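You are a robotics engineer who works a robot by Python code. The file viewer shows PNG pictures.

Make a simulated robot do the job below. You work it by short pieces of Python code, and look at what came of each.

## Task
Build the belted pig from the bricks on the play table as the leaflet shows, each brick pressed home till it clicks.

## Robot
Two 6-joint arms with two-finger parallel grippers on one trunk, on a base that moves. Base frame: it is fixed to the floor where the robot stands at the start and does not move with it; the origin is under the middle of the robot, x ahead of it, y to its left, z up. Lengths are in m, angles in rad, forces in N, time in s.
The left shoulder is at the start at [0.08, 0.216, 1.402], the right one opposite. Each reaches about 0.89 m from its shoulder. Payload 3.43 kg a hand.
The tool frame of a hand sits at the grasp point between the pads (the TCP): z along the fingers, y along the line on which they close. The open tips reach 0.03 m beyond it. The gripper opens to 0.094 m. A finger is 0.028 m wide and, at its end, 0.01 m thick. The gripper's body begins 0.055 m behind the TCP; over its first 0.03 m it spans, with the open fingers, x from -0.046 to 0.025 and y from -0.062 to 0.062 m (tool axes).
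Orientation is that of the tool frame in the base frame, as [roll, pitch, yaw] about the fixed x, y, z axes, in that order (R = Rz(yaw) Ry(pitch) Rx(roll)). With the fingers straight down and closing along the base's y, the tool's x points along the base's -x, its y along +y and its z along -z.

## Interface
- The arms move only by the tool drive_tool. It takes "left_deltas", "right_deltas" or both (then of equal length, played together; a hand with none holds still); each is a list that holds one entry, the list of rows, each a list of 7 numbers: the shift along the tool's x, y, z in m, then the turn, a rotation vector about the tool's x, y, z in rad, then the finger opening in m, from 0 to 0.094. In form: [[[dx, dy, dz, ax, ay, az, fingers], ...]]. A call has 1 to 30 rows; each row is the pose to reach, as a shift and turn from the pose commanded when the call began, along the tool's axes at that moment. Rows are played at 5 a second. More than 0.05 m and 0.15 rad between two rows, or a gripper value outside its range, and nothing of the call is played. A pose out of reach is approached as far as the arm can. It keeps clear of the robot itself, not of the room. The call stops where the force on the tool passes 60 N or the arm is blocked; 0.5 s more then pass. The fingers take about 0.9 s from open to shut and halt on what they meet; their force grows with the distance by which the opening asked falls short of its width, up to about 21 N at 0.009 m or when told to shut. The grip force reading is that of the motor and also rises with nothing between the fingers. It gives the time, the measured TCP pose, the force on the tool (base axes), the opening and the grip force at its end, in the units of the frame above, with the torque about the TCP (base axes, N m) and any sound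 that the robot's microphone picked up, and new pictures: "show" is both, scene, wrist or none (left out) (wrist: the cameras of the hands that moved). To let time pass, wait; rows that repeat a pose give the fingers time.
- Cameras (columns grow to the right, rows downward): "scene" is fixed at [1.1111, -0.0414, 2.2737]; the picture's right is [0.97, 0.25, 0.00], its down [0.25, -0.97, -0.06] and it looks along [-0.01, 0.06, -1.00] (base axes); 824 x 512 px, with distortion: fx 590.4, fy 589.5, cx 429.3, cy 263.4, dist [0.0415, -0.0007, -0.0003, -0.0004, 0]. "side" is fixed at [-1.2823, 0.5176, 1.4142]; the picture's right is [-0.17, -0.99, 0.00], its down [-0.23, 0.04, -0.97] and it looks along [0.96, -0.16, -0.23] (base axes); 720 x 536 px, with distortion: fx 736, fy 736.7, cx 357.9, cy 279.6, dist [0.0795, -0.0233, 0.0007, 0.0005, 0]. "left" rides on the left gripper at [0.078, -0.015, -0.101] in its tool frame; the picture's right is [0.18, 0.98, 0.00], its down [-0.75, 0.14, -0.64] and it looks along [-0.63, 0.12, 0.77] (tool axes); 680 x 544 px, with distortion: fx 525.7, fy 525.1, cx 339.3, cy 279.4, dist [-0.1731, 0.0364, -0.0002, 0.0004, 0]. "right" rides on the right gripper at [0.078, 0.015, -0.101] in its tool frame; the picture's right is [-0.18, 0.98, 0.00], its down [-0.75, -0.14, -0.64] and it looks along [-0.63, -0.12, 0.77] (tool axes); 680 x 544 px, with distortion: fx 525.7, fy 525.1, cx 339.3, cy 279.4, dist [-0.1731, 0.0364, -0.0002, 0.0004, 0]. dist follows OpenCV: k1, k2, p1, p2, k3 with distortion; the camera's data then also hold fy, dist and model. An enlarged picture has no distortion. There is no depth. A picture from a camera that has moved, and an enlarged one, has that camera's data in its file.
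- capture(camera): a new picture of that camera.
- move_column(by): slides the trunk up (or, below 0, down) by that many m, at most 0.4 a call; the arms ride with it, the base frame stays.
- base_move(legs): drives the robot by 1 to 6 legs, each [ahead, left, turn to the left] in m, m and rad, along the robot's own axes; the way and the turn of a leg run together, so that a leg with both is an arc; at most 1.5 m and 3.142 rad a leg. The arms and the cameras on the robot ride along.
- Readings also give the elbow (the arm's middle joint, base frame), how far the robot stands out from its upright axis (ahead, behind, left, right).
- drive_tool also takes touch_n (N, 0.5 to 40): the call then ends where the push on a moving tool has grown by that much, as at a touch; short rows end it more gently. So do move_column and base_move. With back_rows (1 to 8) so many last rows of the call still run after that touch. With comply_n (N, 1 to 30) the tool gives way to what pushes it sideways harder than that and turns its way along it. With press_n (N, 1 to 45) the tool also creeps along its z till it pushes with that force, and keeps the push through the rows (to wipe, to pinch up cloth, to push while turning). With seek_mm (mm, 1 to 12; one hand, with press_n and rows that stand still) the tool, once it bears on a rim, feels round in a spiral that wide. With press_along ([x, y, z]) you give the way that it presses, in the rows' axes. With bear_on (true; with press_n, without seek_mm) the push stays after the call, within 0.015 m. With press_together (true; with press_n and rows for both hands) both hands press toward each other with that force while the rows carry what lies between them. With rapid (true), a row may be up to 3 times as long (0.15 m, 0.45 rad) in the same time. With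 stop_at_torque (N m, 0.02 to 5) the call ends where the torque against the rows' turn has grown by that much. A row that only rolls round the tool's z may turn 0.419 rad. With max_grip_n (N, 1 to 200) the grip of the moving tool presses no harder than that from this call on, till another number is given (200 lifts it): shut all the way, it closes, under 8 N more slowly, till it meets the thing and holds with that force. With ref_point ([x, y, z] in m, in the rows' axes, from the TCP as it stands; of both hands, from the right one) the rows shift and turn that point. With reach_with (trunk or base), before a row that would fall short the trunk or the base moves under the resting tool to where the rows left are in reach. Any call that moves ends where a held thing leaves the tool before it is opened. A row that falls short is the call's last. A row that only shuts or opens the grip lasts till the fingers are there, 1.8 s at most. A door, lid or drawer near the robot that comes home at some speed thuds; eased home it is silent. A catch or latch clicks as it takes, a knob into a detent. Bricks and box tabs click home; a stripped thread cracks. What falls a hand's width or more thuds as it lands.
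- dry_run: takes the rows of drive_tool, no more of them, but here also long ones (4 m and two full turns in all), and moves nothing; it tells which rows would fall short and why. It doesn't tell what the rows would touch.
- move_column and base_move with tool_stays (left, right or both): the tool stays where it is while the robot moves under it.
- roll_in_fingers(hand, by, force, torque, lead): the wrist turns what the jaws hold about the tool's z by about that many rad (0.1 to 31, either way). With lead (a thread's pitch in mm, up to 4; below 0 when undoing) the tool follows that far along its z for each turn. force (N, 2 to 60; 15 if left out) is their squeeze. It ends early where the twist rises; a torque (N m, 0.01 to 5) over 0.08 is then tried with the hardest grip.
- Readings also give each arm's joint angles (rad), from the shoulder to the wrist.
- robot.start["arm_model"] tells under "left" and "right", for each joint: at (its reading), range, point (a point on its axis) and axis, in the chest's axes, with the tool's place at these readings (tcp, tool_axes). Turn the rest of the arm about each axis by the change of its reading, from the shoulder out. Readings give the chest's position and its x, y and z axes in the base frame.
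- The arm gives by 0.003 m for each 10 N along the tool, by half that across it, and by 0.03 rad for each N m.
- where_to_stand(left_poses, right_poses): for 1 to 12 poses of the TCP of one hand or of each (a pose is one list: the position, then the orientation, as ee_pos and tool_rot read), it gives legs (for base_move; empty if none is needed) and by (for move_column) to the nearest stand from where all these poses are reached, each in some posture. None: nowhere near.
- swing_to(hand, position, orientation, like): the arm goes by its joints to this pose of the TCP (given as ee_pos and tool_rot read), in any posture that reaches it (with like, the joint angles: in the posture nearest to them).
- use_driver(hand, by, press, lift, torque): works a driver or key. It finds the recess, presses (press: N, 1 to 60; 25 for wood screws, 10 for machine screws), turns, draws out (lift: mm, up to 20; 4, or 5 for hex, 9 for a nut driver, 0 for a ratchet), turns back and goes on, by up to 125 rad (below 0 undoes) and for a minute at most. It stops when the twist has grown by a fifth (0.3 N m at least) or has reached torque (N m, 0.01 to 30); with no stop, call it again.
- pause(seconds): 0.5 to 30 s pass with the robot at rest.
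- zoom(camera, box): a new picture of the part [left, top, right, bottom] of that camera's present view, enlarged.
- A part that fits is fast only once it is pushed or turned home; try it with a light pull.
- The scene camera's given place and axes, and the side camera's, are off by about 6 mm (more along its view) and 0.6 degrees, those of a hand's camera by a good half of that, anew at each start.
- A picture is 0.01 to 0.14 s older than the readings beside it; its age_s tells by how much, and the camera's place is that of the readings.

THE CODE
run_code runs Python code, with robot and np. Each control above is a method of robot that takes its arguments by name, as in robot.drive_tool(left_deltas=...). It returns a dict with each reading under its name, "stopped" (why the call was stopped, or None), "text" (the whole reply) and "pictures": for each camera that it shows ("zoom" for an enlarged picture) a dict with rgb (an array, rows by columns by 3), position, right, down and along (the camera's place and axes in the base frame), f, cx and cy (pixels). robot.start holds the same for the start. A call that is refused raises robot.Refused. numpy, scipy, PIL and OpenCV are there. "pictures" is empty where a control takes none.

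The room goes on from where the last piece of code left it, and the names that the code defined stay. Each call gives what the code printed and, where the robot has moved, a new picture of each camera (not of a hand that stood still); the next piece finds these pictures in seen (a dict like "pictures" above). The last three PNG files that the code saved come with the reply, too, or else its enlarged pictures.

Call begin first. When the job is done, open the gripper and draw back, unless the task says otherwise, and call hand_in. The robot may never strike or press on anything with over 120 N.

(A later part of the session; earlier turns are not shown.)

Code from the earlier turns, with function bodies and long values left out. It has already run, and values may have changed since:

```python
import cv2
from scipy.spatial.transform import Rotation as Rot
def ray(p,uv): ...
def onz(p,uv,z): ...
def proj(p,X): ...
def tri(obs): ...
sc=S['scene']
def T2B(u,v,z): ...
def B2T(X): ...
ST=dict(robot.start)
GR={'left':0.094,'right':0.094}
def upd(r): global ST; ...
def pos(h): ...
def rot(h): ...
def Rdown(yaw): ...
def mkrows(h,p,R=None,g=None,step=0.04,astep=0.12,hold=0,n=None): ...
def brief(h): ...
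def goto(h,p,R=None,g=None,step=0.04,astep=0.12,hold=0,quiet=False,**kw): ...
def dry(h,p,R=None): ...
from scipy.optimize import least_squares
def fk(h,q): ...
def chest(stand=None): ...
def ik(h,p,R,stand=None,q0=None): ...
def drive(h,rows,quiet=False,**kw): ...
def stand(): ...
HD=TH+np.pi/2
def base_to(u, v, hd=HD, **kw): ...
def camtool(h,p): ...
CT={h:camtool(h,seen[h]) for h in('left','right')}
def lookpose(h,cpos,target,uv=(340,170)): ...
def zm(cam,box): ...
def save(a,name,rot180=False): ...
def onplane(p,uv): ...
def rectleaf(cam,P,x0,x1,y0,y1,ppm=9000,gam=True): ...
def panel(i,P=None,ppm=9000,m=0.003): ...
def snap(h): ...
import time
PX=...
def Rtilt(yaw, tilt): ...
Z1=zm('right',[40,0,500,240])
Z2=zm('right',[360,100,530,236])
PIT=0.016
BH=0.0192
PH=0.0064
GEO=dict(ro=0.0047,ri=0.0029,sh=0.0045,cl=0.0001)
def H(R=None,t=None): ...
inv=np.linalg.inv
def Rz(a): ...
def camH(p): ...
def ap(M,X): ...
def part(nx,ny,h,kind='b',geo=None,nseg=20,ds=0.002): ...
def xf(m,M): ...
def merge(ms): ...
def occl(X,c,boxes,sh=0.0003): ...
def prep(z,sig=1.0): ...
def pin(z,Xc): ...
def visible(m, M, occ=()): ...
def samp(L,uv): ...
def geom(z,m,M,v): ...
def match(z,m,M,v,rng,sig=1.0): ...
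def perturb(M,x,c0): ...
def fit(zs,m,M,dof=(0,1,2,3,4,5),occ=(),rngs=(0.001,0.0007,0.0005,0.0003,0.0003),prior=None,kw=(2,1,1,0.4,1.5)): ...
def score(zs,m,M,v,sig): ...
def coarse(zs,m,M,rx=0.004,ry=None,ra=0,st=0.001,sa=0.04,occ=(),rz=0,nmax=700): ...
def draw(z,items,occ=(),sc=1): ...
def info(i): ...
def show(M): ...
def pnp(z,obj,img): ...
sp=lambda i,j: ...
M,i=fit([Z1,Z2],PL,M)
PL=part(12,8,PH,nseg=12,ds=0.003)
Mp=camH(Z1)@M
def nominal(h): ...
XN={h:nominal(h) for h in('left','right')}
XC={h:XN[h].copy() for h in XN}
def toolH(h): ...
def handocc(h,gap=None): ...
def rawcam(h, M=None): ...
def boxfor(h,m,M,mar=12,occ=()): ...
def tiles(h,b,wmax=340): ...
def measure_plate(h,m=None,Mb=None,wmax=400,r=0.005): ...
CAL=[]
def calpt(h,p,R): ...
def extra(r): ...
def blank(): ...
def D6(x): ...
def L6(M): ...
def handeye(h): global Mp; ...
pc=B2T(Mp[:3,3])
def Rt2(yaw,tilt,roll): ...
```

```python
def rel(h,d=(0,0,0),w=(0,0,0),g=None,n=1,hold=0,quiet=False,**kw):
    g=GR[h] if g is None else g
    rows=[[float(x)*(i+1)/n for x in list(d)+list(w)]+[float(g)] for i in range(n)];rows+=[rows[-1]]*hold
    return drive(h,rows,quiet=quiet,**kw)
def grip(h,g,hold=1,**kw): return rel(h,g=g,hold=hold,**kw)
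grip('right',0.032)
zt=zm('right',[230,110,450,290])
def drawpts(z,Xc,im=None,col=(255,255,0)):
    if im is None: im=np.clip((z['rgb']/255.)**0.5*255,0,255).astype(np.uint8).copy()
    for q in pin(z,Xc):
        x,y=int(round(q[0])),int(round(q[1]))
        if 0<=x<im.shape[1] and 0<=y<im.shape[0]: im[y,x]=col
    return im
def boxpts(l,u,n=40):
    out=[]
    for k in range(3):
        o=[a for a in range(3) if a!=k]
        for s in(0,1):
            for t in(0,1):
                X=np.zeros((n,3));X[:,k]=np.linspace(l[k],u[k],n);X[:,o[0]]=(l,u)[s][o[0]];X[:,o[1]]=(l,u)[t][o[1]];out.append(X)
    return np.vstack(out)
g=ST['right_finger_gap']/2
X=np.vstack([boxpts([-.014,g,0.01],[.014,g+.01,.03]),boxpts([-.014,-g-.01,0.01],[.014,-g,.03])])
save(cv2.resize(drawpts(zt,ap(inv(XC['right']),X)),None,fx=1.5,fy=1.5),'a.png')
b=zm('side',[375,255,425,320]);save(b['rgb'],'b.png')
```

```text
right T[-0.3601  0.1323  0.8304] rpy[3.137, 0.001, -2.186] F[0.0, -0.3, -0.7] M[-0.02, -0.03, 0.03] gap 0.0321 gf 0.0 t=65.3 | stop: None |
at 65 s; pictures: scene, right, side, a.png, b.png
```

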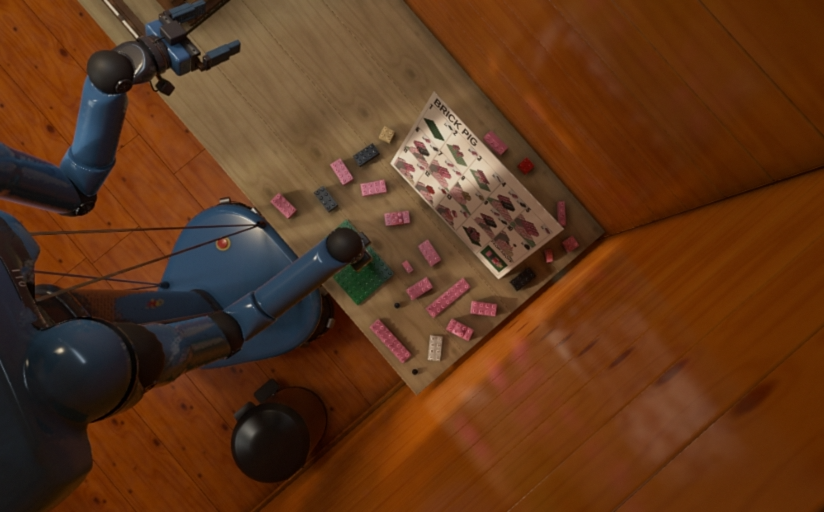

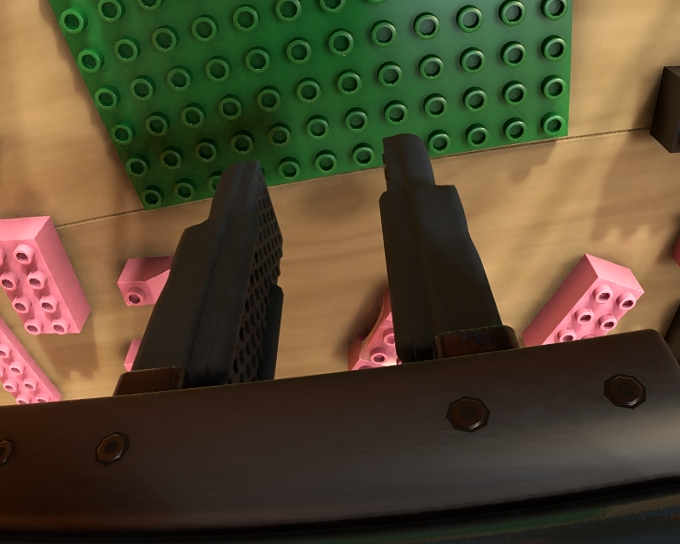

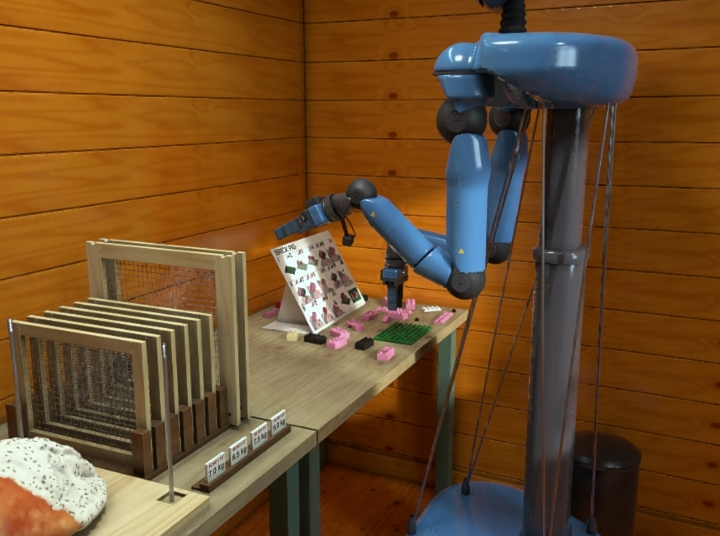

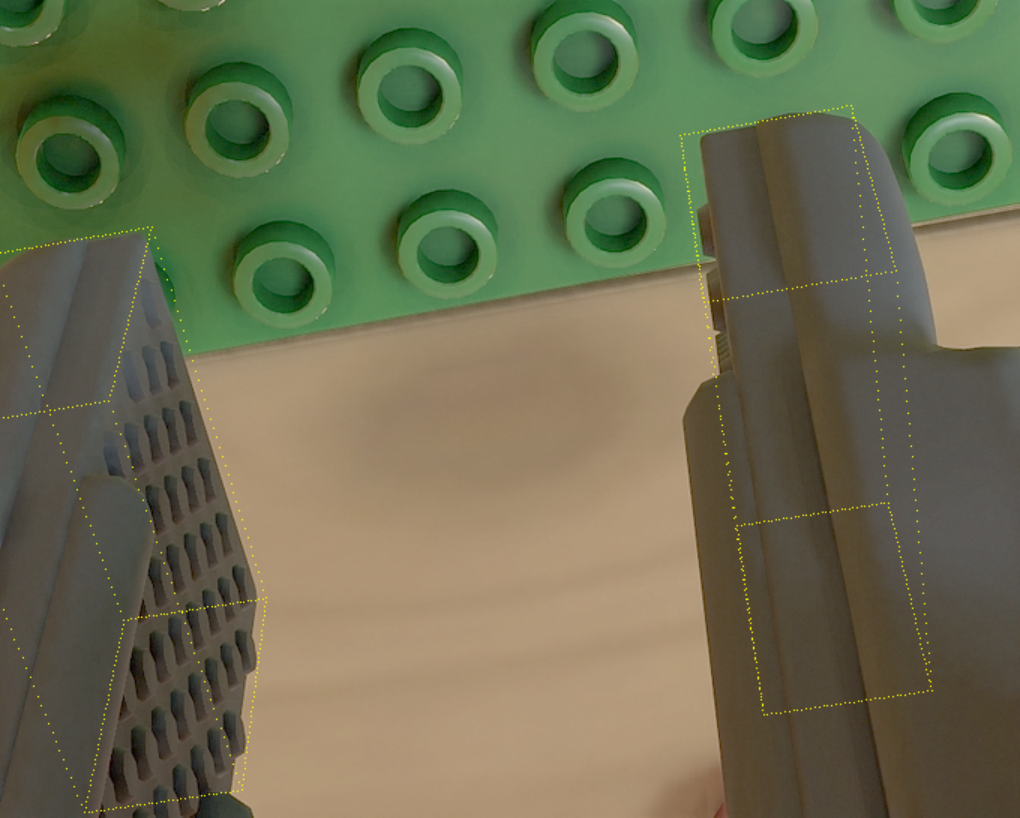

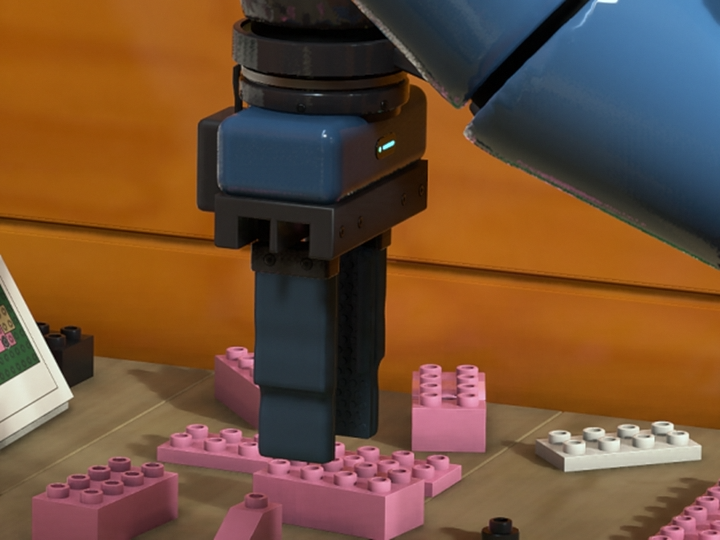

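```python
goto('right',T2B(-0.50,0.02,0.90),Rdown(HD),g=0.094,quiet=True)
ZT=Mp[2,3]
SPEC={'p':(2,4,BH,'b'),'k':(2,4,BH,'b'),'a':(2,4,BH,'b'),'l':(8,2,PH,'b'),'r':(1,1,PH,'r')}
def spec(n):
    if n in('tan','red','pink22'):return(2,2,BH,'b')
    if n=='b14':return(1,4,BH,'b')
    if n=='s24':return(2,4,BH,'s')
    if n in('s1','s2'):return(2,1,BH,'s')
    if n=='white':return(2,4,PH,'b')
    return SPEC[n[0]]
MOD={n:part(*spec(n),nseg=16,ds=0.0015) for n in PX}
zp=zm('scene',[290,200,425,310])
M,b=coarse([zp],PL,inv(camH(zp))@Mp@H(None,[-0.013,-0.008,0]),0.006,ra=0.02,sa=0.01)
M,i=fit([zp],PL,M,dof=(0,1,2,5),rngs=(0.002,0.0015,0.001,0.001,0.0007));print(info(i),show(camH(zp)@M))
SCX=Mp@inv(camH(zp)@M)   # scene-reported -> true
OB={};ims=[]
ZS=[zm('scene',bx) for bx in([262,115,422,240],[360,230,520,390],[470,115,620,300])]
for n,uv in PX.items():
    hh=spec(n)[2];X=onz(sc,uv,(camH(zp)@M)[2,3]+hh)[0]-[0,0,hh];X=ap(SCX,X[None])[0];X[2]=ZT
    def marg(z):
        q=pin(z,ap(inv(SCX@camH(z)),X[None]))[0];return min(q[0],q[1],z['rgb'].shape[1]-q[0],z['rgb'].shape[0]-q[1])
    z=max(ZS,key=marg);Ci=inv(SCX@camH(z));m=MOD[n]
    per=2*np.pi if spec(n)[3]=='s' else (np.pi/2 if spec(n)[0]==spec(n)[1] else np.pi)
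    cand=[coarse([z],m,Ci@H(Rz(a),X),0.003,st=0.0015) for a in np.arange(0,per,0.07)]
    Mx=max(cand,key=lambda c:c[1][0])[0]
    Mx,i=fit([z],m,Mx,dof=(0,1,5) if n[0]!='r' or n=='red' else (0,1),rngs=(0.002,0.0015,0.001,0.001))
    OB[n]=inv(Ci)@Mx;print(n,show(OB[n]),info(i))
for z,nm in zip(ZS,'abc'): save(draw(z,[(merge([xf(MOD[n],OB[n]) for n in OB]),inv(SCX@camH(z)))]),nm+'.png')
```

```text
{'n': 2845, 'inl': 0.41, 'rms': 0.08} T[-373.96   92.77  715.97] rpy[-0.    0.    0.87]
p1 T[-589.32   64.55  719.38] rpy[ 0.    0.   95.27] {'n': 483, 'inl': 0.22, 'rms': 0.092}
p2 T[-559.53  238.61  719.38] rpy[ 0.    0.   82.37] {'n': 475, 'inl': 0.33, 'rms': 0.077}
p3 T[-472.44  274.14  719.38] rpy[  0.     0.   149.91] {'n': 494, 'inl': 0.29, 'rms': 0.081}
p4 T[-246.09  274.35  719.38] rpy[ 0.    0.   83.13] {'n': 388, 'inl': 0.29, 'rms': 0.083}
p5 T[-192.03  193.64  719.38] rpy[  0.    0.  171.5] {'n': 382, 'inl': 0.3, 'rms': 0.089}
p6 T[-44.05 286.51 719.38] rpy[  0.    0.  132.5] {'n': 399, 'inl': 0.32, 'rms': 0.082}
a1 T[-370.64  269.27  719.38] rpy[  0.     0.   146.77] {'n': 488, 'inl': 0.28, 'rms': 0.077}
a2 T[-42.14 204.46 719.38] rpy[  0.    0.  111.9] {'n': 385, 'inl': 0.22, 'rms': 0.085}
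k1 T[-527.92  159.75  719.38] rpy[ 0.    0.   86.59] {'n': 479, 'inl': 0.11, 'rms': 0.093}
k2 T[-552.75  317.16  719.38] rpy[  0.     0.   173.41] {'n': 502, 'inl': 0.25, 'rms': 0.078}
k3 T[-35.47 416.02 719.38] rpy[  0.     0.   177.83] {'n': 470, 'inl': 0.16, 'rms': 0.083}
tan T[-558.23  394.14  719.38] rpy[  0.     0.   112.45] {'n': 314, 'inl': 0.3, 'rms': 0.092}
red T[-255.78  618.19  719.38] rpy[ 0.    0.   92.44] {'n': 285, 'inl': 0.21, 'rms': 0.091}
pink22 T[-24.16 570.61 719.38] rpy[ 0.    0.   83.46] {'n': 285, 'inl': 0.13, 'rms': 0.081}
b14 T[-98.79 606.12 719.38] rpy[ 0.    0.   51.31] {'n': 347, 'inl': 0.16, 'rms': 0.081}
s24 T[-355.2   599.64  719.38] rpy[  0.     0.   -85.13] {'n': 414, 'inl': 0.17, 'rms': 0.087}
s1 T[-255.86  207.38  719.38] rpy[ 0.    0.   -5.99] {'n': 108, 'inl': 0.44, 'rms': 0.074}
s2 T[-37.11 508.37 719.38] rpy[  0.     0.   149.54] {'n': 149, 'inl': 0.22, 'rms': 0.061}
r1 T[-196.52  120.82  719.38] rpy[  0.     0.   107.32] {'n': 48, 'inl': 0.15, 'rms': 0.087}
r2 T[-35.09  44.57 719.38] rpy[  0.     0.   115.34] {'n': 57, 'inl': 0.18, 'rms': 0.092}
l1 T[-137.4    47.06  719.38] rpy[   0.      0.   -177.75] {'n': 862, 'inl': 0.19, 'rms': 0.093}
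l2 T[-125.26  235.11  719.38] rpy[ 0.    0.   88.96] {'n': 724, 'inl': 0.26, 'rms': 0.078}
white T[-47.59 124.21 719.38] rpy[ 0.   0.  43.8] {'n': 391, 'inl': 0.21, 'rms': 0.09}
at 67 s; pictures: scene, right, side, a.png, b.png, c.png
```

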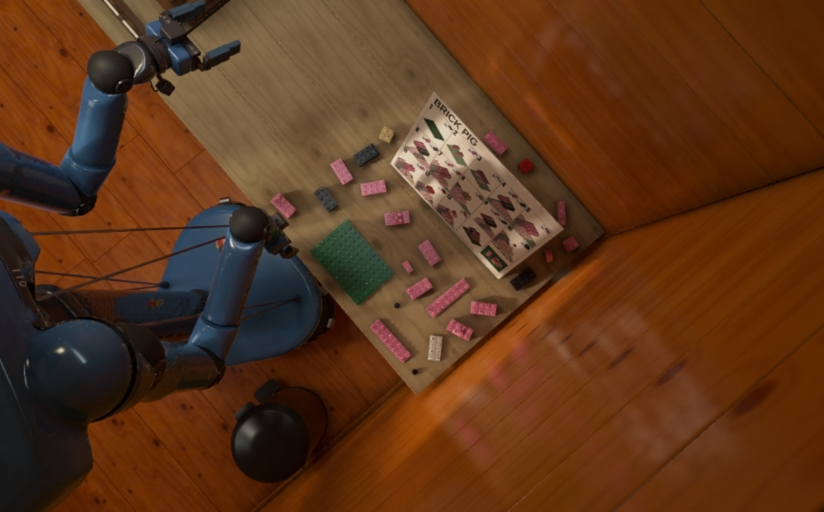

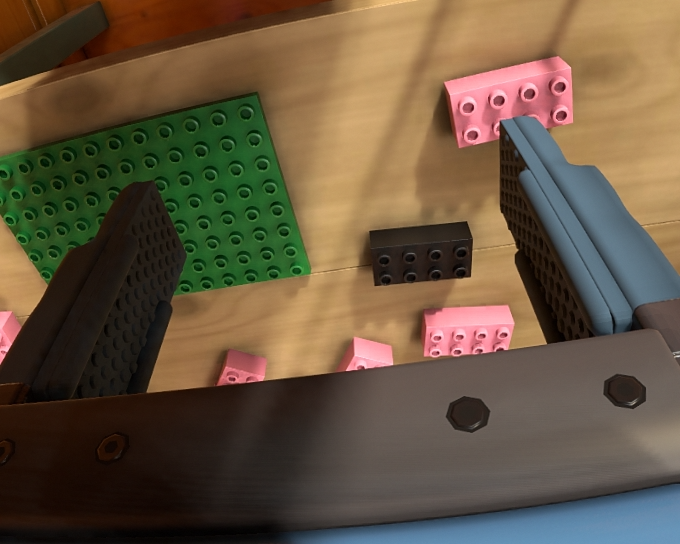

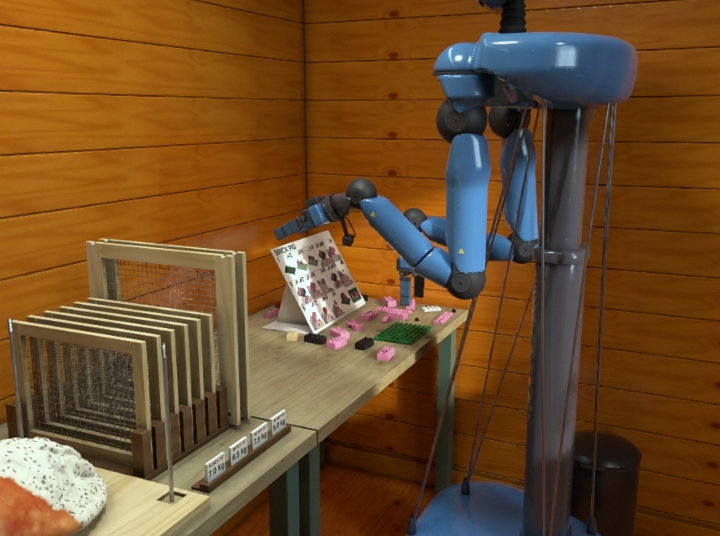

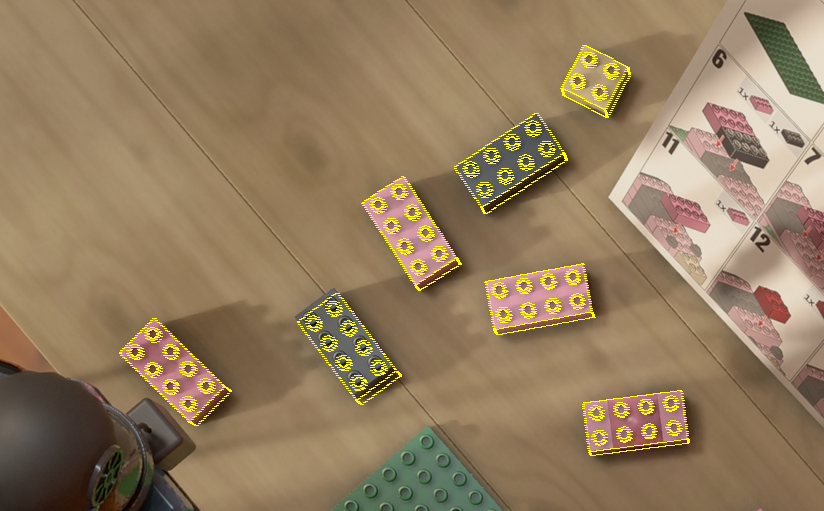

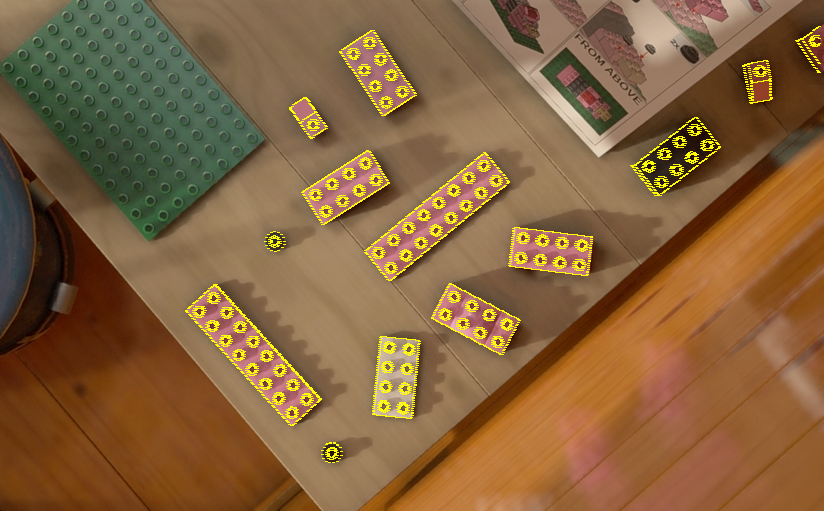

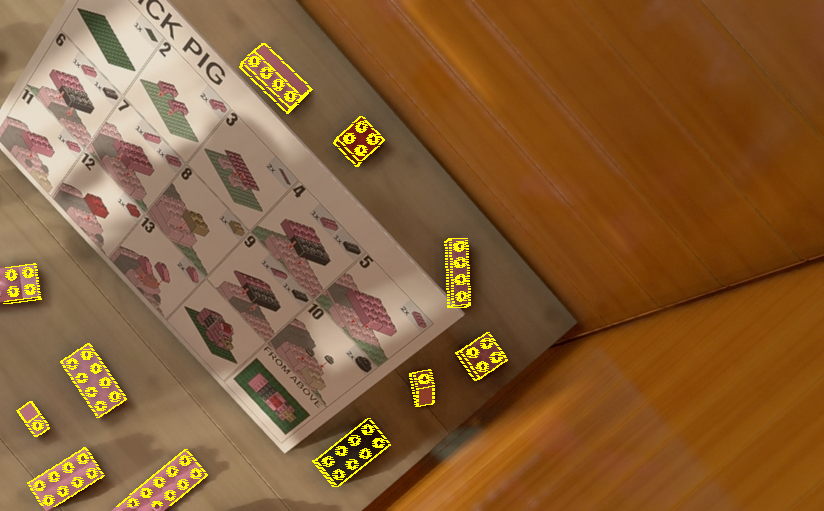

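```python
OB0={k:v.copy() for k,v in OB.items()}
def avgH(A,B): return A@D6(0.5*L6(inv(A)@B))
def camT(h,z): return avgH(toolH(h)@XC[h],camH(z)@inv(XN[h])@XC[h])
def Gr(yaw,x=0,y=0,tip=0.007):
    # tool pose in part frame: look direction yaw, tips 'tip' above part bottom
    return H(Rdown(yaw),[x,y,tip+0.030])
def up(M,dz): return H(None,[0,0,dz])@M
def gotoH(h,M,**kw): return goto(h,M[:3,3],M[:3,:3],**kw)
def relH(h,Dm,g=None,step=0.03,astep=0.1,hold=0,n=None,**kw):
    x=L6(Dm)
    if n is None:n=max(1,int(np.ceil(max(np.linalg.norm(x[:3])/step,np.linalg.norm(x[3:])/astep))))
    return rel(h,x[:3],x[3:],g=g,n=n,hold=hold,**kw)
LAST={}
def see(h,n,r=0.004,ra=0.06,verbose=True,extraocc=()):
    m=MOD[n];occ=handocc(h)+list(extraocc);M=inv(toolH(h)@XC[h])@OB[n]
    zs=tiles(h,boxfor(h,m,M,18+r*2500,occ),330);C=camT(h,zs[0]);M=inv(C)@OB[n]
    rnd=m['size'][3]=='r'
    if r>0.002: M,b=coarse(zs,m,M,r,ra=0 if rnd else ra,sa=0.03,st=0.001,occ=occ)
    M,i=fit(zs,m,M,dof=(0,1,2) if rnd else (0,1,2,5),occ=occ,rngs=(0.0015,0.001,0.001,0.0007,0.0005,0.0003,0.0003),prior=[.01,.01,.001,1,1,.1])
    Ob=C@M;yw=np.arctan2(Ob[1,0],Ob[0,0]);OB[n]=H(Rz(yw),[Ob[0,3],Ob[1,3],ZT])
    LAST.update(zs=zs,items=[(m,M)],occ=occ)
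    if verbose:print('see',n,show(Ob),info(i))
    return XC[h]@M,i
def showlast(name='a.png',k=None):
    ims=[draw(z,LAST['items'],LAST['occ']) for z in LAST['zs']]
    if k is not None: ims=[ims[k]]
    hh=min(i.shape[0] for i in ims);save(np.hstack([i[:hh] for i in ims]),name)
def pathcheck(h,M,n=8,stand=None):
    T0=toolH(h);x=L6(inv(T0)@M);q=ST[h+'_joint angles'];out=[]
    for i in range(1,n+1):
        Ti=T0@D6(x*i/n);q,e,P=ik(h,Ti[:3,3],Ti[:3,:3],stand,q);out.append(e)
    return max(out),q
G=Gr(0,tip=0.007);Tg=up(OB['a1']@G,0.045)
print(pathcheck('right',Tg))
gotoH('right',up(Tg,0.04),quiet=True);gotoH('right',Tg,hold=1)
Mo,i=see('right','a1');print(L6(Mo@G));showlast()
```

```text
(np.float64(3.799397999465907e-08), array([ 0.0378,  0.3695,  0.    ,  1.1269, -0.    , -1.4963, -1.0237]))
right T[-0.3723  0.2681  0.8005] rpy[-3.136, -0.005, -1.191] F[-0.5, 0.0, -0.4] M[-0.02, -0.02, 0.02] gap 0.0942 gf 0.0 t=70.1 | stop: None | 
see a1 T[-371.05  269.69  718.96] rpy[  0.     0.   146.84] {'n': 502, 'inl': 0.8, 'rms': 0.068}
[-0.0009 -0.0018  0.0447 -0.0058 -0.0052  0.0008]
at 70 s; pictures: scene, right, side, a.png
```

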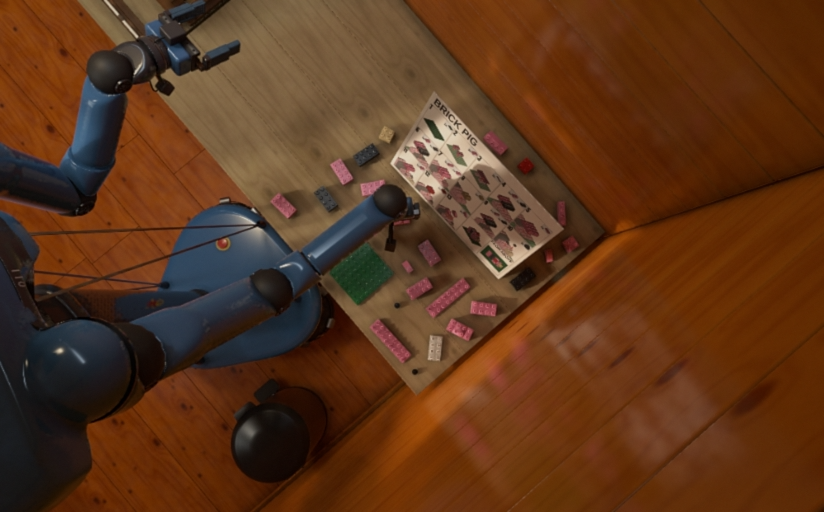

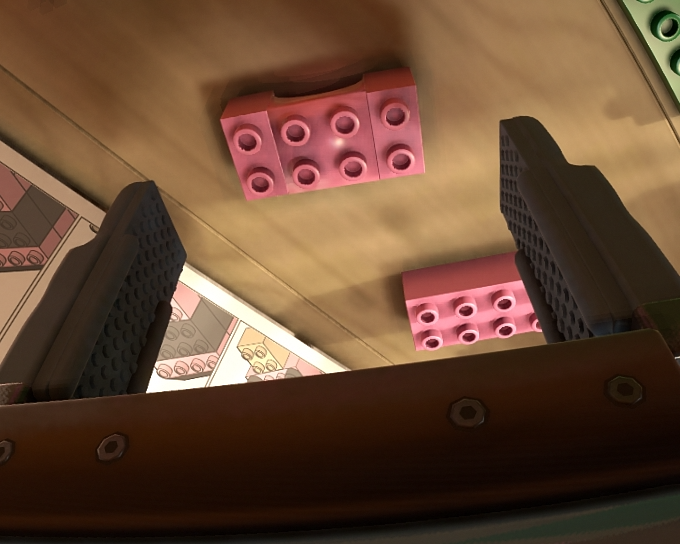

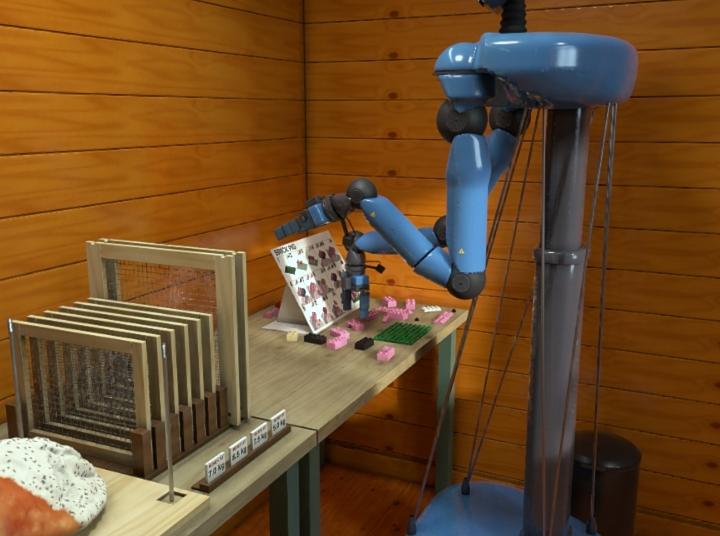

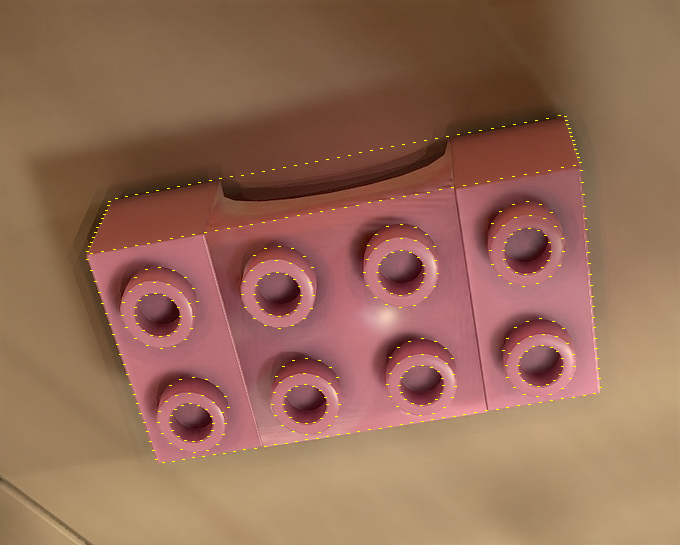

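```python
relH('right',Mo@G,hold=2,touch_n=5)
Mo,i=see('right','a1',r=0.002);print(L6(Mo@G))
r=rel('right',(0,0,0.012),n=12,touch_n=2)
r=upd(robot.pause(seconds=0.5));print(r['text'])
Mo,i=see('right','a1',r=0.002);print('tip above bottom',(inv(Mo)@[0,0,0.03,1])[:3]);blank()
```

```text
right T[-0.3718  0.2703  0.7558] rpy[3.14, 0.0, -1.196] F[0.8, 0.4, -0.1] M[0.01, 0.02, -0.01] gap 0.0942 gf 0.0 t=72.5 | stop: None | 
see a1 T[-370.74  269.    718.71] rpy[  0.     0.   146.77] {'n': 504, 'inl': 0.77, 'rms': 0.075}
[ 0.0016  0.0005 -0.0002  0.0007  0.0002 -0.0044]
right T[-0.3712  0.2704  0.7494] rpy[-3.142, 0.0, -1.196] F[0.5, 0.6, 0.8] M[-0.02, 0.02, -0.01] gap 0.0941 gf 0.1 t=74.6 | stop: stopped in row 8 (right hand): the force on the tool changed by as much as was asked; the commanded pose now lies on the row's line, as far along as the tool got | stopped in row 8 (right hand): the force on the tool changed by as much as was asked; the commanded pose now lies on the row's line, as far along as the tool got
clock: 75.1
left_ee_pos: [0.5712, 0.364, 1.1225]
left_tool_rot: [-3.136, 1.099, -2.164]
left_wrist_force: [-0.7, 0.5, -0.5]
left_mean force: [0.14, -0.29, -0.2]
left_moment: [-0.02, -0.05, 0.01]
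left_finger_gap: 0.094
left_grasp_force: 0.0
left_joint angles: [0.094, -0.157, 0.0, 2.477, 0.082, -1.225, -0.065]
left_elbow: [0.3408, -0.0096, 1.0281]
right_ee_pos: [0.9934, 0.146, 0.7494]
right_tool_rot: [-3.142, 0.0, -1.196]
right_wrist_force: [-0.2, 0.0, 1.1]
right_mean force: [0.16, -0.19, 1.1]
right_moment: [0.02, -0.03, 0.02]
right_finger_gap: 0.0941
right_grasp_force: 0.1
right_joint angles: [0.033, 0.431, 0.0, 0.864, 0.0, -1.295, -1.016]
right_elbow: [0.815, -0.0907, 1.0762]
trunk travel left (down, up): [-0.723, 0.117]
robot x, y, heading: [0.4812, -0.1825, 0.964]
stands out: [0.62, 0.412, 0.375, 0.37]
chest position: [0.4812, -0.1804, 1.3907]
chest axes: [[0.5712, 0.8208, -0.0001], [-0.8208, 0.5712, 0.0], [0.0, 0.0001, 1.0]]
see a1 T[-370.7   269.01  718.57] rpy[  0.    0.  146.8] {'n': 504, 'inl': 0.75, 'rms': 0.08}
tip above bottom [ 0.0014 -0.001   0.0009]
at 75 s; pictures: scene, right, side, z.png
```

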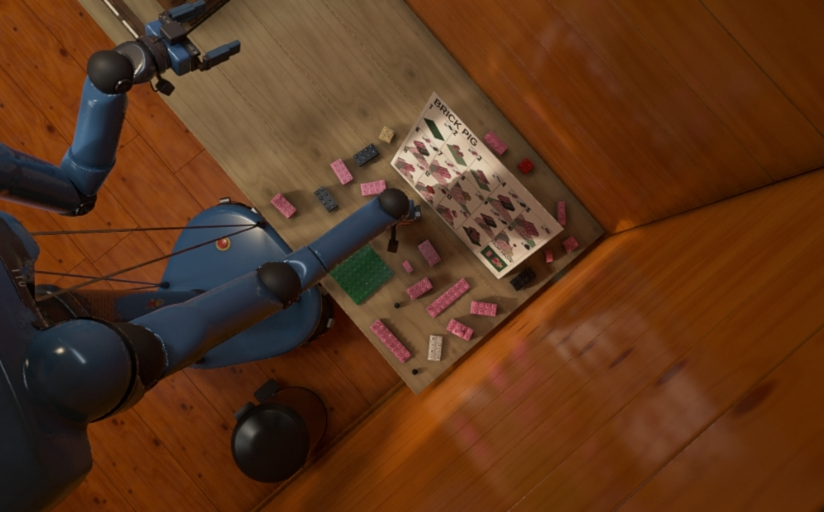

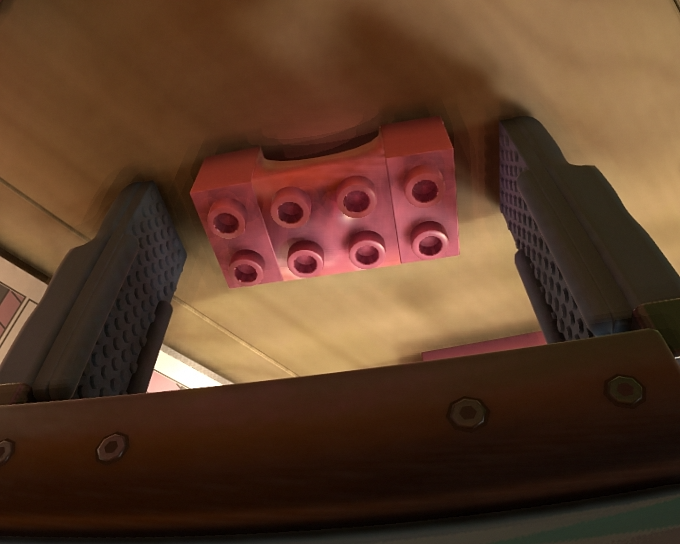

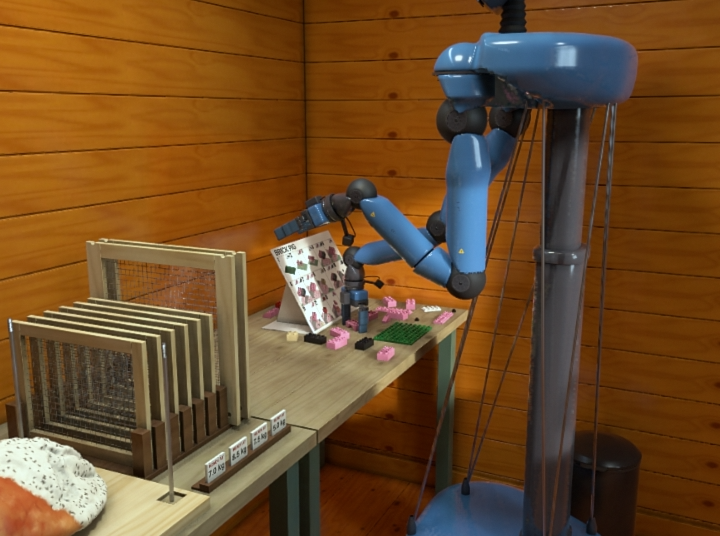

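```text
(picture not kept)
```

```python
TIP=0.0307
def Gr(yaw,x=0,y=0,tip=0.007): return H(Rdown(yaw),[x,y,tip+TIP])
G=Gr(0,tip=0.007)
relH('right',Mo@G,g=0.074,hold=2,quiet=True)
Mo,i=see('right','a1',r=0.002);print(L6(Mo@G))
grip('right',0.0,hold=2)
rel('right',(0,0,-0.05),n=4,hold=1)
HELD={}
def seeheld(h,n,M0=None,r=0.002,verbose=True,zs=None,prior=(.003,.003,.003,.05,.05,.05)):
    # pose of held part in tool frame
    m=MOD[n];occ=[b for b in handocc(h,ST[h+'_finger_gap']+0.003)];M=inv(XC[h])@(HELD[h] if M0 is None else M0)
    if zs is None: zs=tiles(h,boxfor(h,m,M,15,occ),330)
    if r>0: M,b=coarse(zs,m,M,r,st=0.001,occ=occ,rz=0.001)
    rnd=m['size'][3]=='r'
    M,i=fit(zs,m,M,dof=(0,1,2,3,4) if rnd else range(6),occ=occ,rngs=(0.0015,0.001,0.001,0.0007,0.0005,0.0003,0.0003),prior=prior)
    HELD[h]=XC[h]@M;LAST.update(zs=zs,items=[(m,M)],occ=occ)
    if verbose:
        Gi=inv(HELD[h]);print('held',n,'tip in part',np.round(ap(Gi,[[0,0,TIP]])[0]*1e3,2),'tool z in part',np.round(np.degrees(Gi[:2,2]),2),'look yaw',round(np.degrees(np.arctan2(-Gi[1,0],-Gi[0,0])),2),info(i))
    return HELD[h],i
seeheld('right','a1',inv(G));showlast()
```

```text
see a1 T[-371.33  269.29  719.04] rpy[  0.     0.   146.75] {'n': 504, 'inl': 0.8, 'rms': 0.079}
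[-0.     -0.0008 -0.0002 -0.0009 -0.0003 -0.0034]
right T[-0.3712  0.2687  0.7578] rpy[3.141, -0.001, -1.189] F[0.7, 0.3, 1.2] M[0.01, 0.03, -0.02] gap 0.0624 gf 21.0 t=77.0 | stop: None | 
right T[-0.3715  0.2696  0.8064] rpy[3.141, -0.001, -1.189] F[0.2, -0.3, 0.0] M[-0.01, 0.01, -0.02] gap 0.0624 gf 20.7 t=78.2 | stop: None | 
held a1 tip in part [-0.08 -0.22  6.72] tool z in part [-0.94 -0.  ] look yaw -0.3 {'n': 483, 'inl': 0.82, 'rms': 0.069}
at 78 s; pictures: scene, right, side, a.png
```

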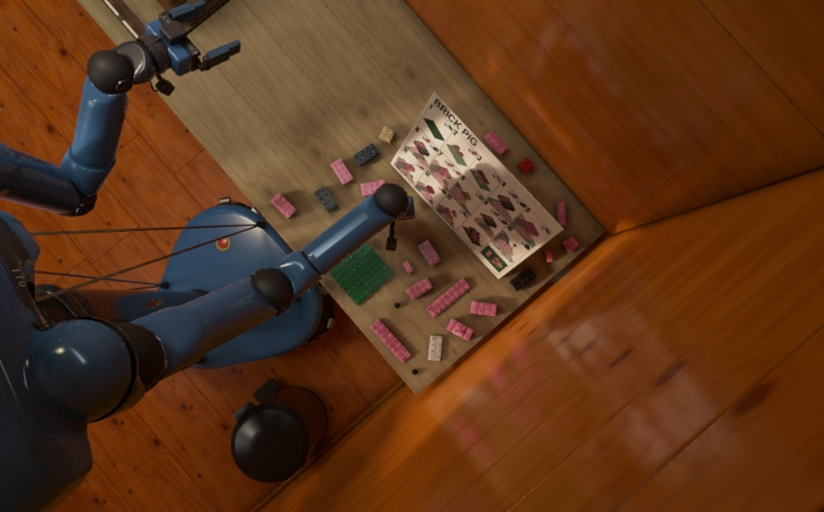

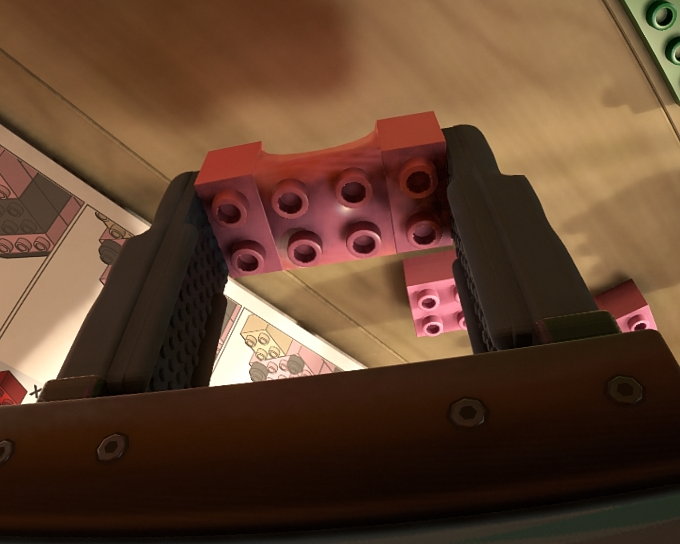

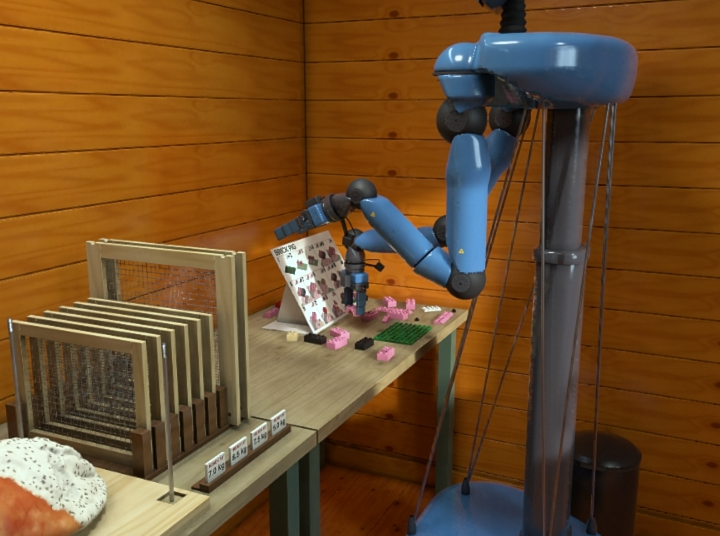

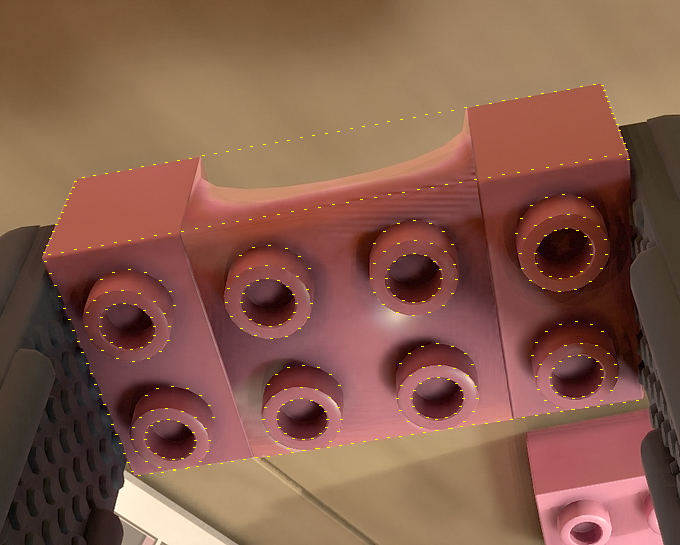

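```python
def cell(X,Y,z,yaw): return H(Rz(yaw),[(X-5.5)*PIT,(Y-3.5)*PIT,z])
PLACED=[]   # (name, pose in plate frame)
def rebuild():
    global BUILD
    BUILD=merge([PL]+[xf(part(*spec(n),nseg=12,ds=0.002),M) for n,M in PLACED])
    # studs under other parts are dropped by the occlusion test
rebuild()
def seebuild(h,n=None,r=0.002,wmax=400,box=None,verbose=True,ra=0):
    global Mp
    occ=handocc(h)
    if n is not None:
        Mh=inv(XC[h])@HELD[h];occ=occ+[(Mh@B,l-0.001,u+[0.001,0.001,0.005]) for B,l,u in MOD[n]['boxes']]
    M=inv(toolH(h)@XC[h])@Mp
    zs=tiles(h,boxfor(h,BUILD,M,10,occ) if box is None else box,wmax);C=camT(h,zs[0]);M=inv(C)@Mp
    if r>0: M,b=coarse(zs,BUILD,M,r,st=0.001,occ=occ,rz=0.001,ra=ra,sa=0.015)
    M,i=fit(zs,BUILD,M,occ=occ,rngs=(0.0015,0.001,0.001,0.0007,0.0005,0.0003,0.0003))
    Pb=C@M
    if verbose: print('build',show(Pb),info(i))
    LAST.update(zs=zs,items=[(BUILD,M)],occ=handocc(h),Pb=Pb)
    return XC[h]@M,i,zs
def fmt(E):
    x=L6(E);return f"d(mm){np.round(x[:3]*1e3,2)} rot(deg){np.round(np.degrees(x[3:]),2)}"
def where(h,n,Tt,held=True,verbose=True,**kw):
    # error of held part against its target, in plate axes
    Pt,i,zs=seebuild(h,n,verbose=False,**kw);keep=dict(LAST)
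    ih=None
    if held:
        _,ih=seeheld(h,n,r=0,verbose=False);keep['items']=keep['items']+LAST['items'];keep['zs']=keep['zs']+LAST['zs']
    LAST.update(keep)
    A=inv(Pt)@HELD[h];E=H(A[:3,:3]@Tt[:3,:3].T,A[:3,3]-Tt[:3,3])
    if verbose: print('  err',fmt(E),'| plate',show(LAST['Pb']),i['inl'],'| held',None if ih is None else ih['inl'])
    return Pt,E
def align(h,n,Tt,dz,tol=0.00025,it=4,**kw):
    for k in range(it):
        Pt,E=where(h,n,Tt,held=(k==0),**kw);x=L6(E)
        if np.abs(x[:2]).max()<tol and abs(x[2]-dz)<0.0008 and abs(x[5])<0.005 and np.abs(x[3:5]).max()<0.012: return Pt,E,True
        relH(h,Pt@up(Tt,dz)@inv(HELD[h]),hold=2,quiet=True)
    Pt,E=where(h,n,Tt,held=False,**kw);return Pt,E,False
Tt=cell(2.5,3.5,PH,np.pi)
Tg=Mp@up(Tt,0.012)@inv(HELD['right']);print(pathcheck('right',up(Tg,0.04)))
gotoH('right',up(Tg,0.04),quiet=True);gotoH('right',Tg,hold=1)
t0=time.time();Pt,E,ok=align('right','a1',Tt,0.007);print(ok,time.time()-t0);showlast()
```

```text
(np.float64(9.458090723259677e-09), array([-0.0754, -0.1158,  0.    ,  1.7822, -0.0163, -1.6676, -1.5013]))
right T[-0.408   0.1031  0.7746] rpy[-3.135, -0.017, -0.603] F[0.3, 0.3, 0.7] M[0.04, 0.0, 0.04] gap 0.0624 gf 21.5 t=80.6 | stop: None | 
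  err d(mm)[ 1.32 -1.16 11.67] rot(deg)[ 0.36 -0.09 -0.01] | plate T[-360.63  104.71  719.63] rpy[0.   0.02 0.86] 0.86 | held 0.84
  err d(mm)[-0.98  0.48  6.44] rot(deg)[-0.06  0.2  -0.04] | plate T[-360.3   103.97  719.58] rpy[-0.14  0.03  0.87] 0.83 | held None
  err d(mm)[0.73 0.74 6.89] rot(deg)[-0.04 -0.52 -0.03] | plate T[-360.8   104.45  719.35] rpy[-0.03  0.05  0.82] 0.83 | held None
  err d(mm)[-0.75 -0.48  6.38] rot(deg)[-0.1   0.21 -0.02] | plate T[-361.15  104.48  718.88] rpy[-0.05  0.01  0.86] 0.86 | held None
  err d(mm)[-0.08  0.48  7.13] rot(deg)[-0.09  0.21 -0.03] | plate T[-359.86  103.15  719.36] rpy[-0.11 -0.    0.86] 0.84 | held None
False 14.597536087036133
at 84 s; pictures: scene, right, side, a.png
```

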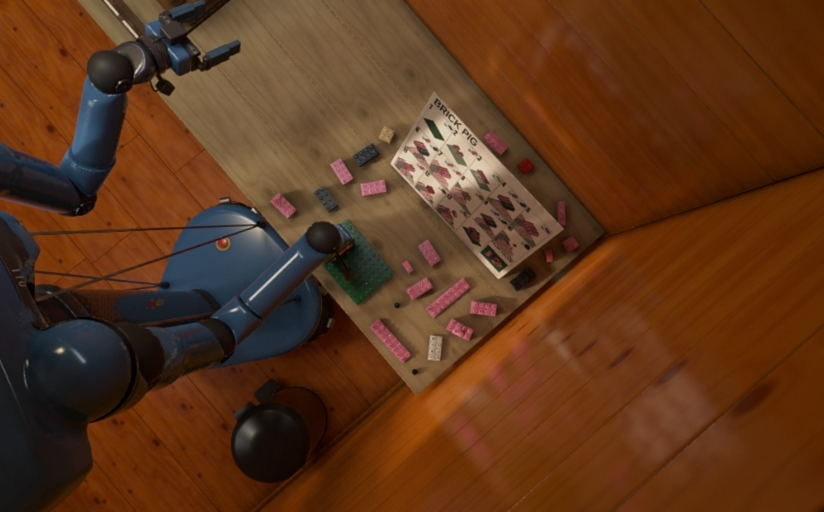

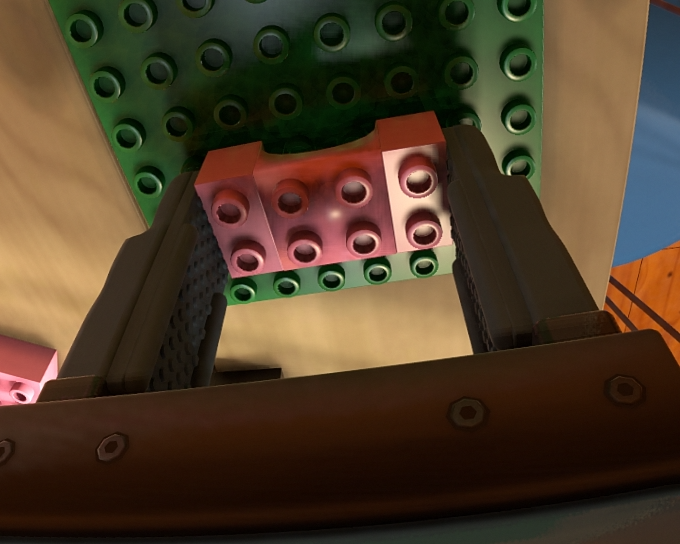

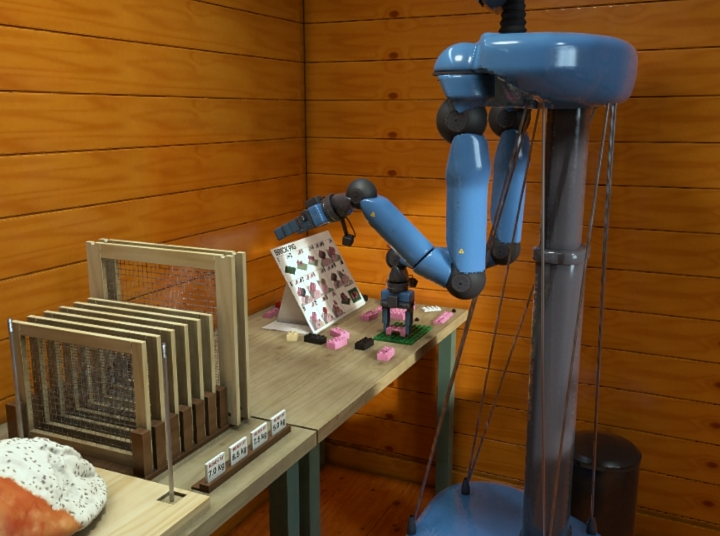

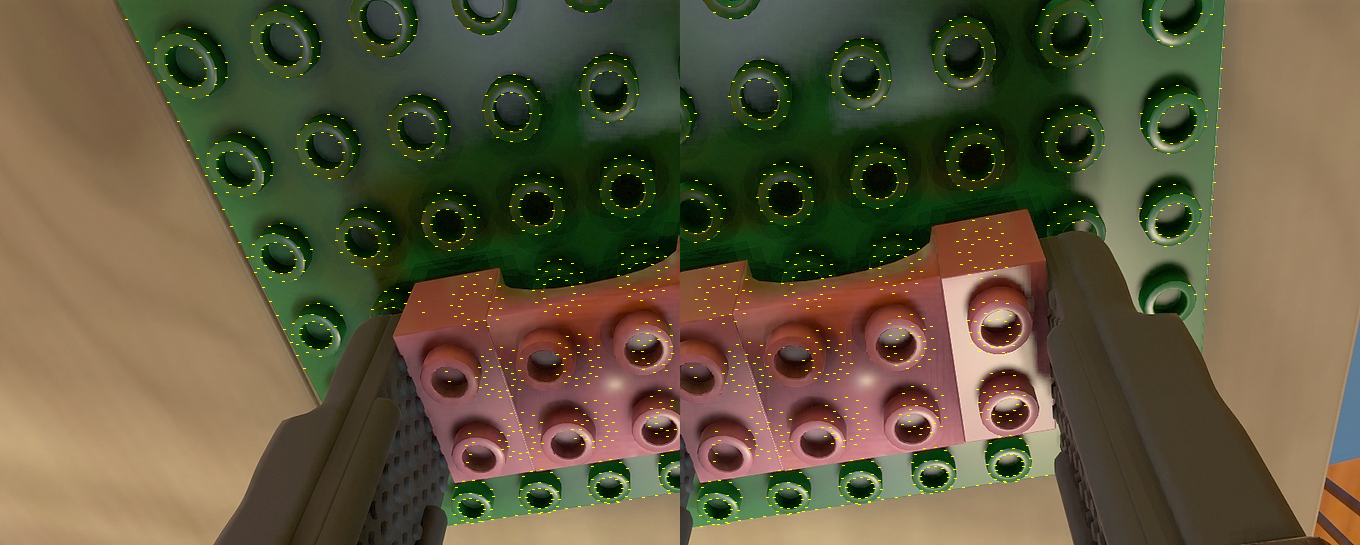

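```python
def down(h,Pt,d,n=None,**kw):
    # move along the plate's -z
    v=-Pt[:3,2]*d;n=n or max(1,int(np.ceil(abs(d)/0.001)))
    return rel(h,v,n=min(n,28),hold=2,**kw)
r=down('right',Pt,0.008,touch_n=3)
Pt,E=where('right','a1',Tt,r=0.001);print(ST['right_wrist_force'],ST.get('right_mean force'));blank()
```

```text
right T[-0.4089  0.1038  0.7665] rpy[3.139, -0.014, -0.603] F[0.4, 0.3, 2.1] M[0.06, 0.01, 0.03] gap 0.0624 gf 20.4 t=85.2 | stop: stopped in row 6 (right hand): the force on the tool changed by as much as was asked; the commanded pose now lies on the row's line, as far along as the tool got | stopped in row 6 (right hand): the force on the tool changed by as much as was asked; the commanded pose now lies on the row's line, as far along as the tool got
  err d(mm)[0.33 0.54 3.92] rot(deg)[-0.12  0.22 -0.  ] | plate T[-361.42  103.    719.32] rpy[-0.05  0.    0.85] 0.89 | held 0.82
[0.4, 0.3, 2.1] [0.04, 0.08, -0.29]
at 85 s; pictures: scene, right, side, z.png
```

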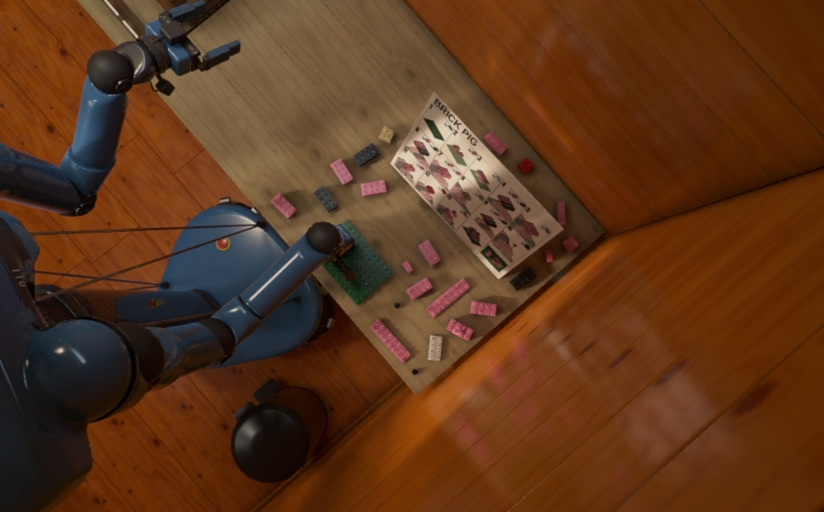

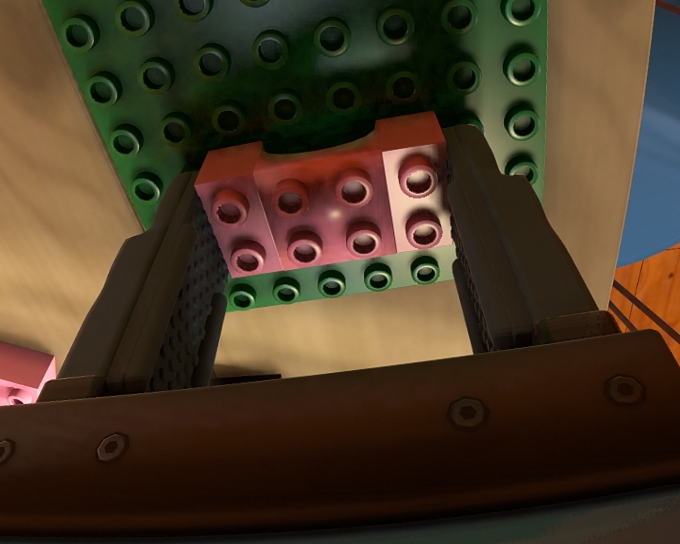

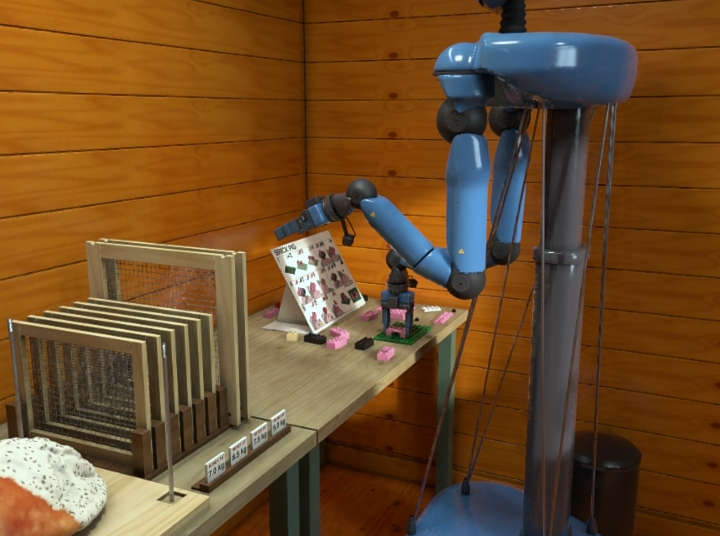

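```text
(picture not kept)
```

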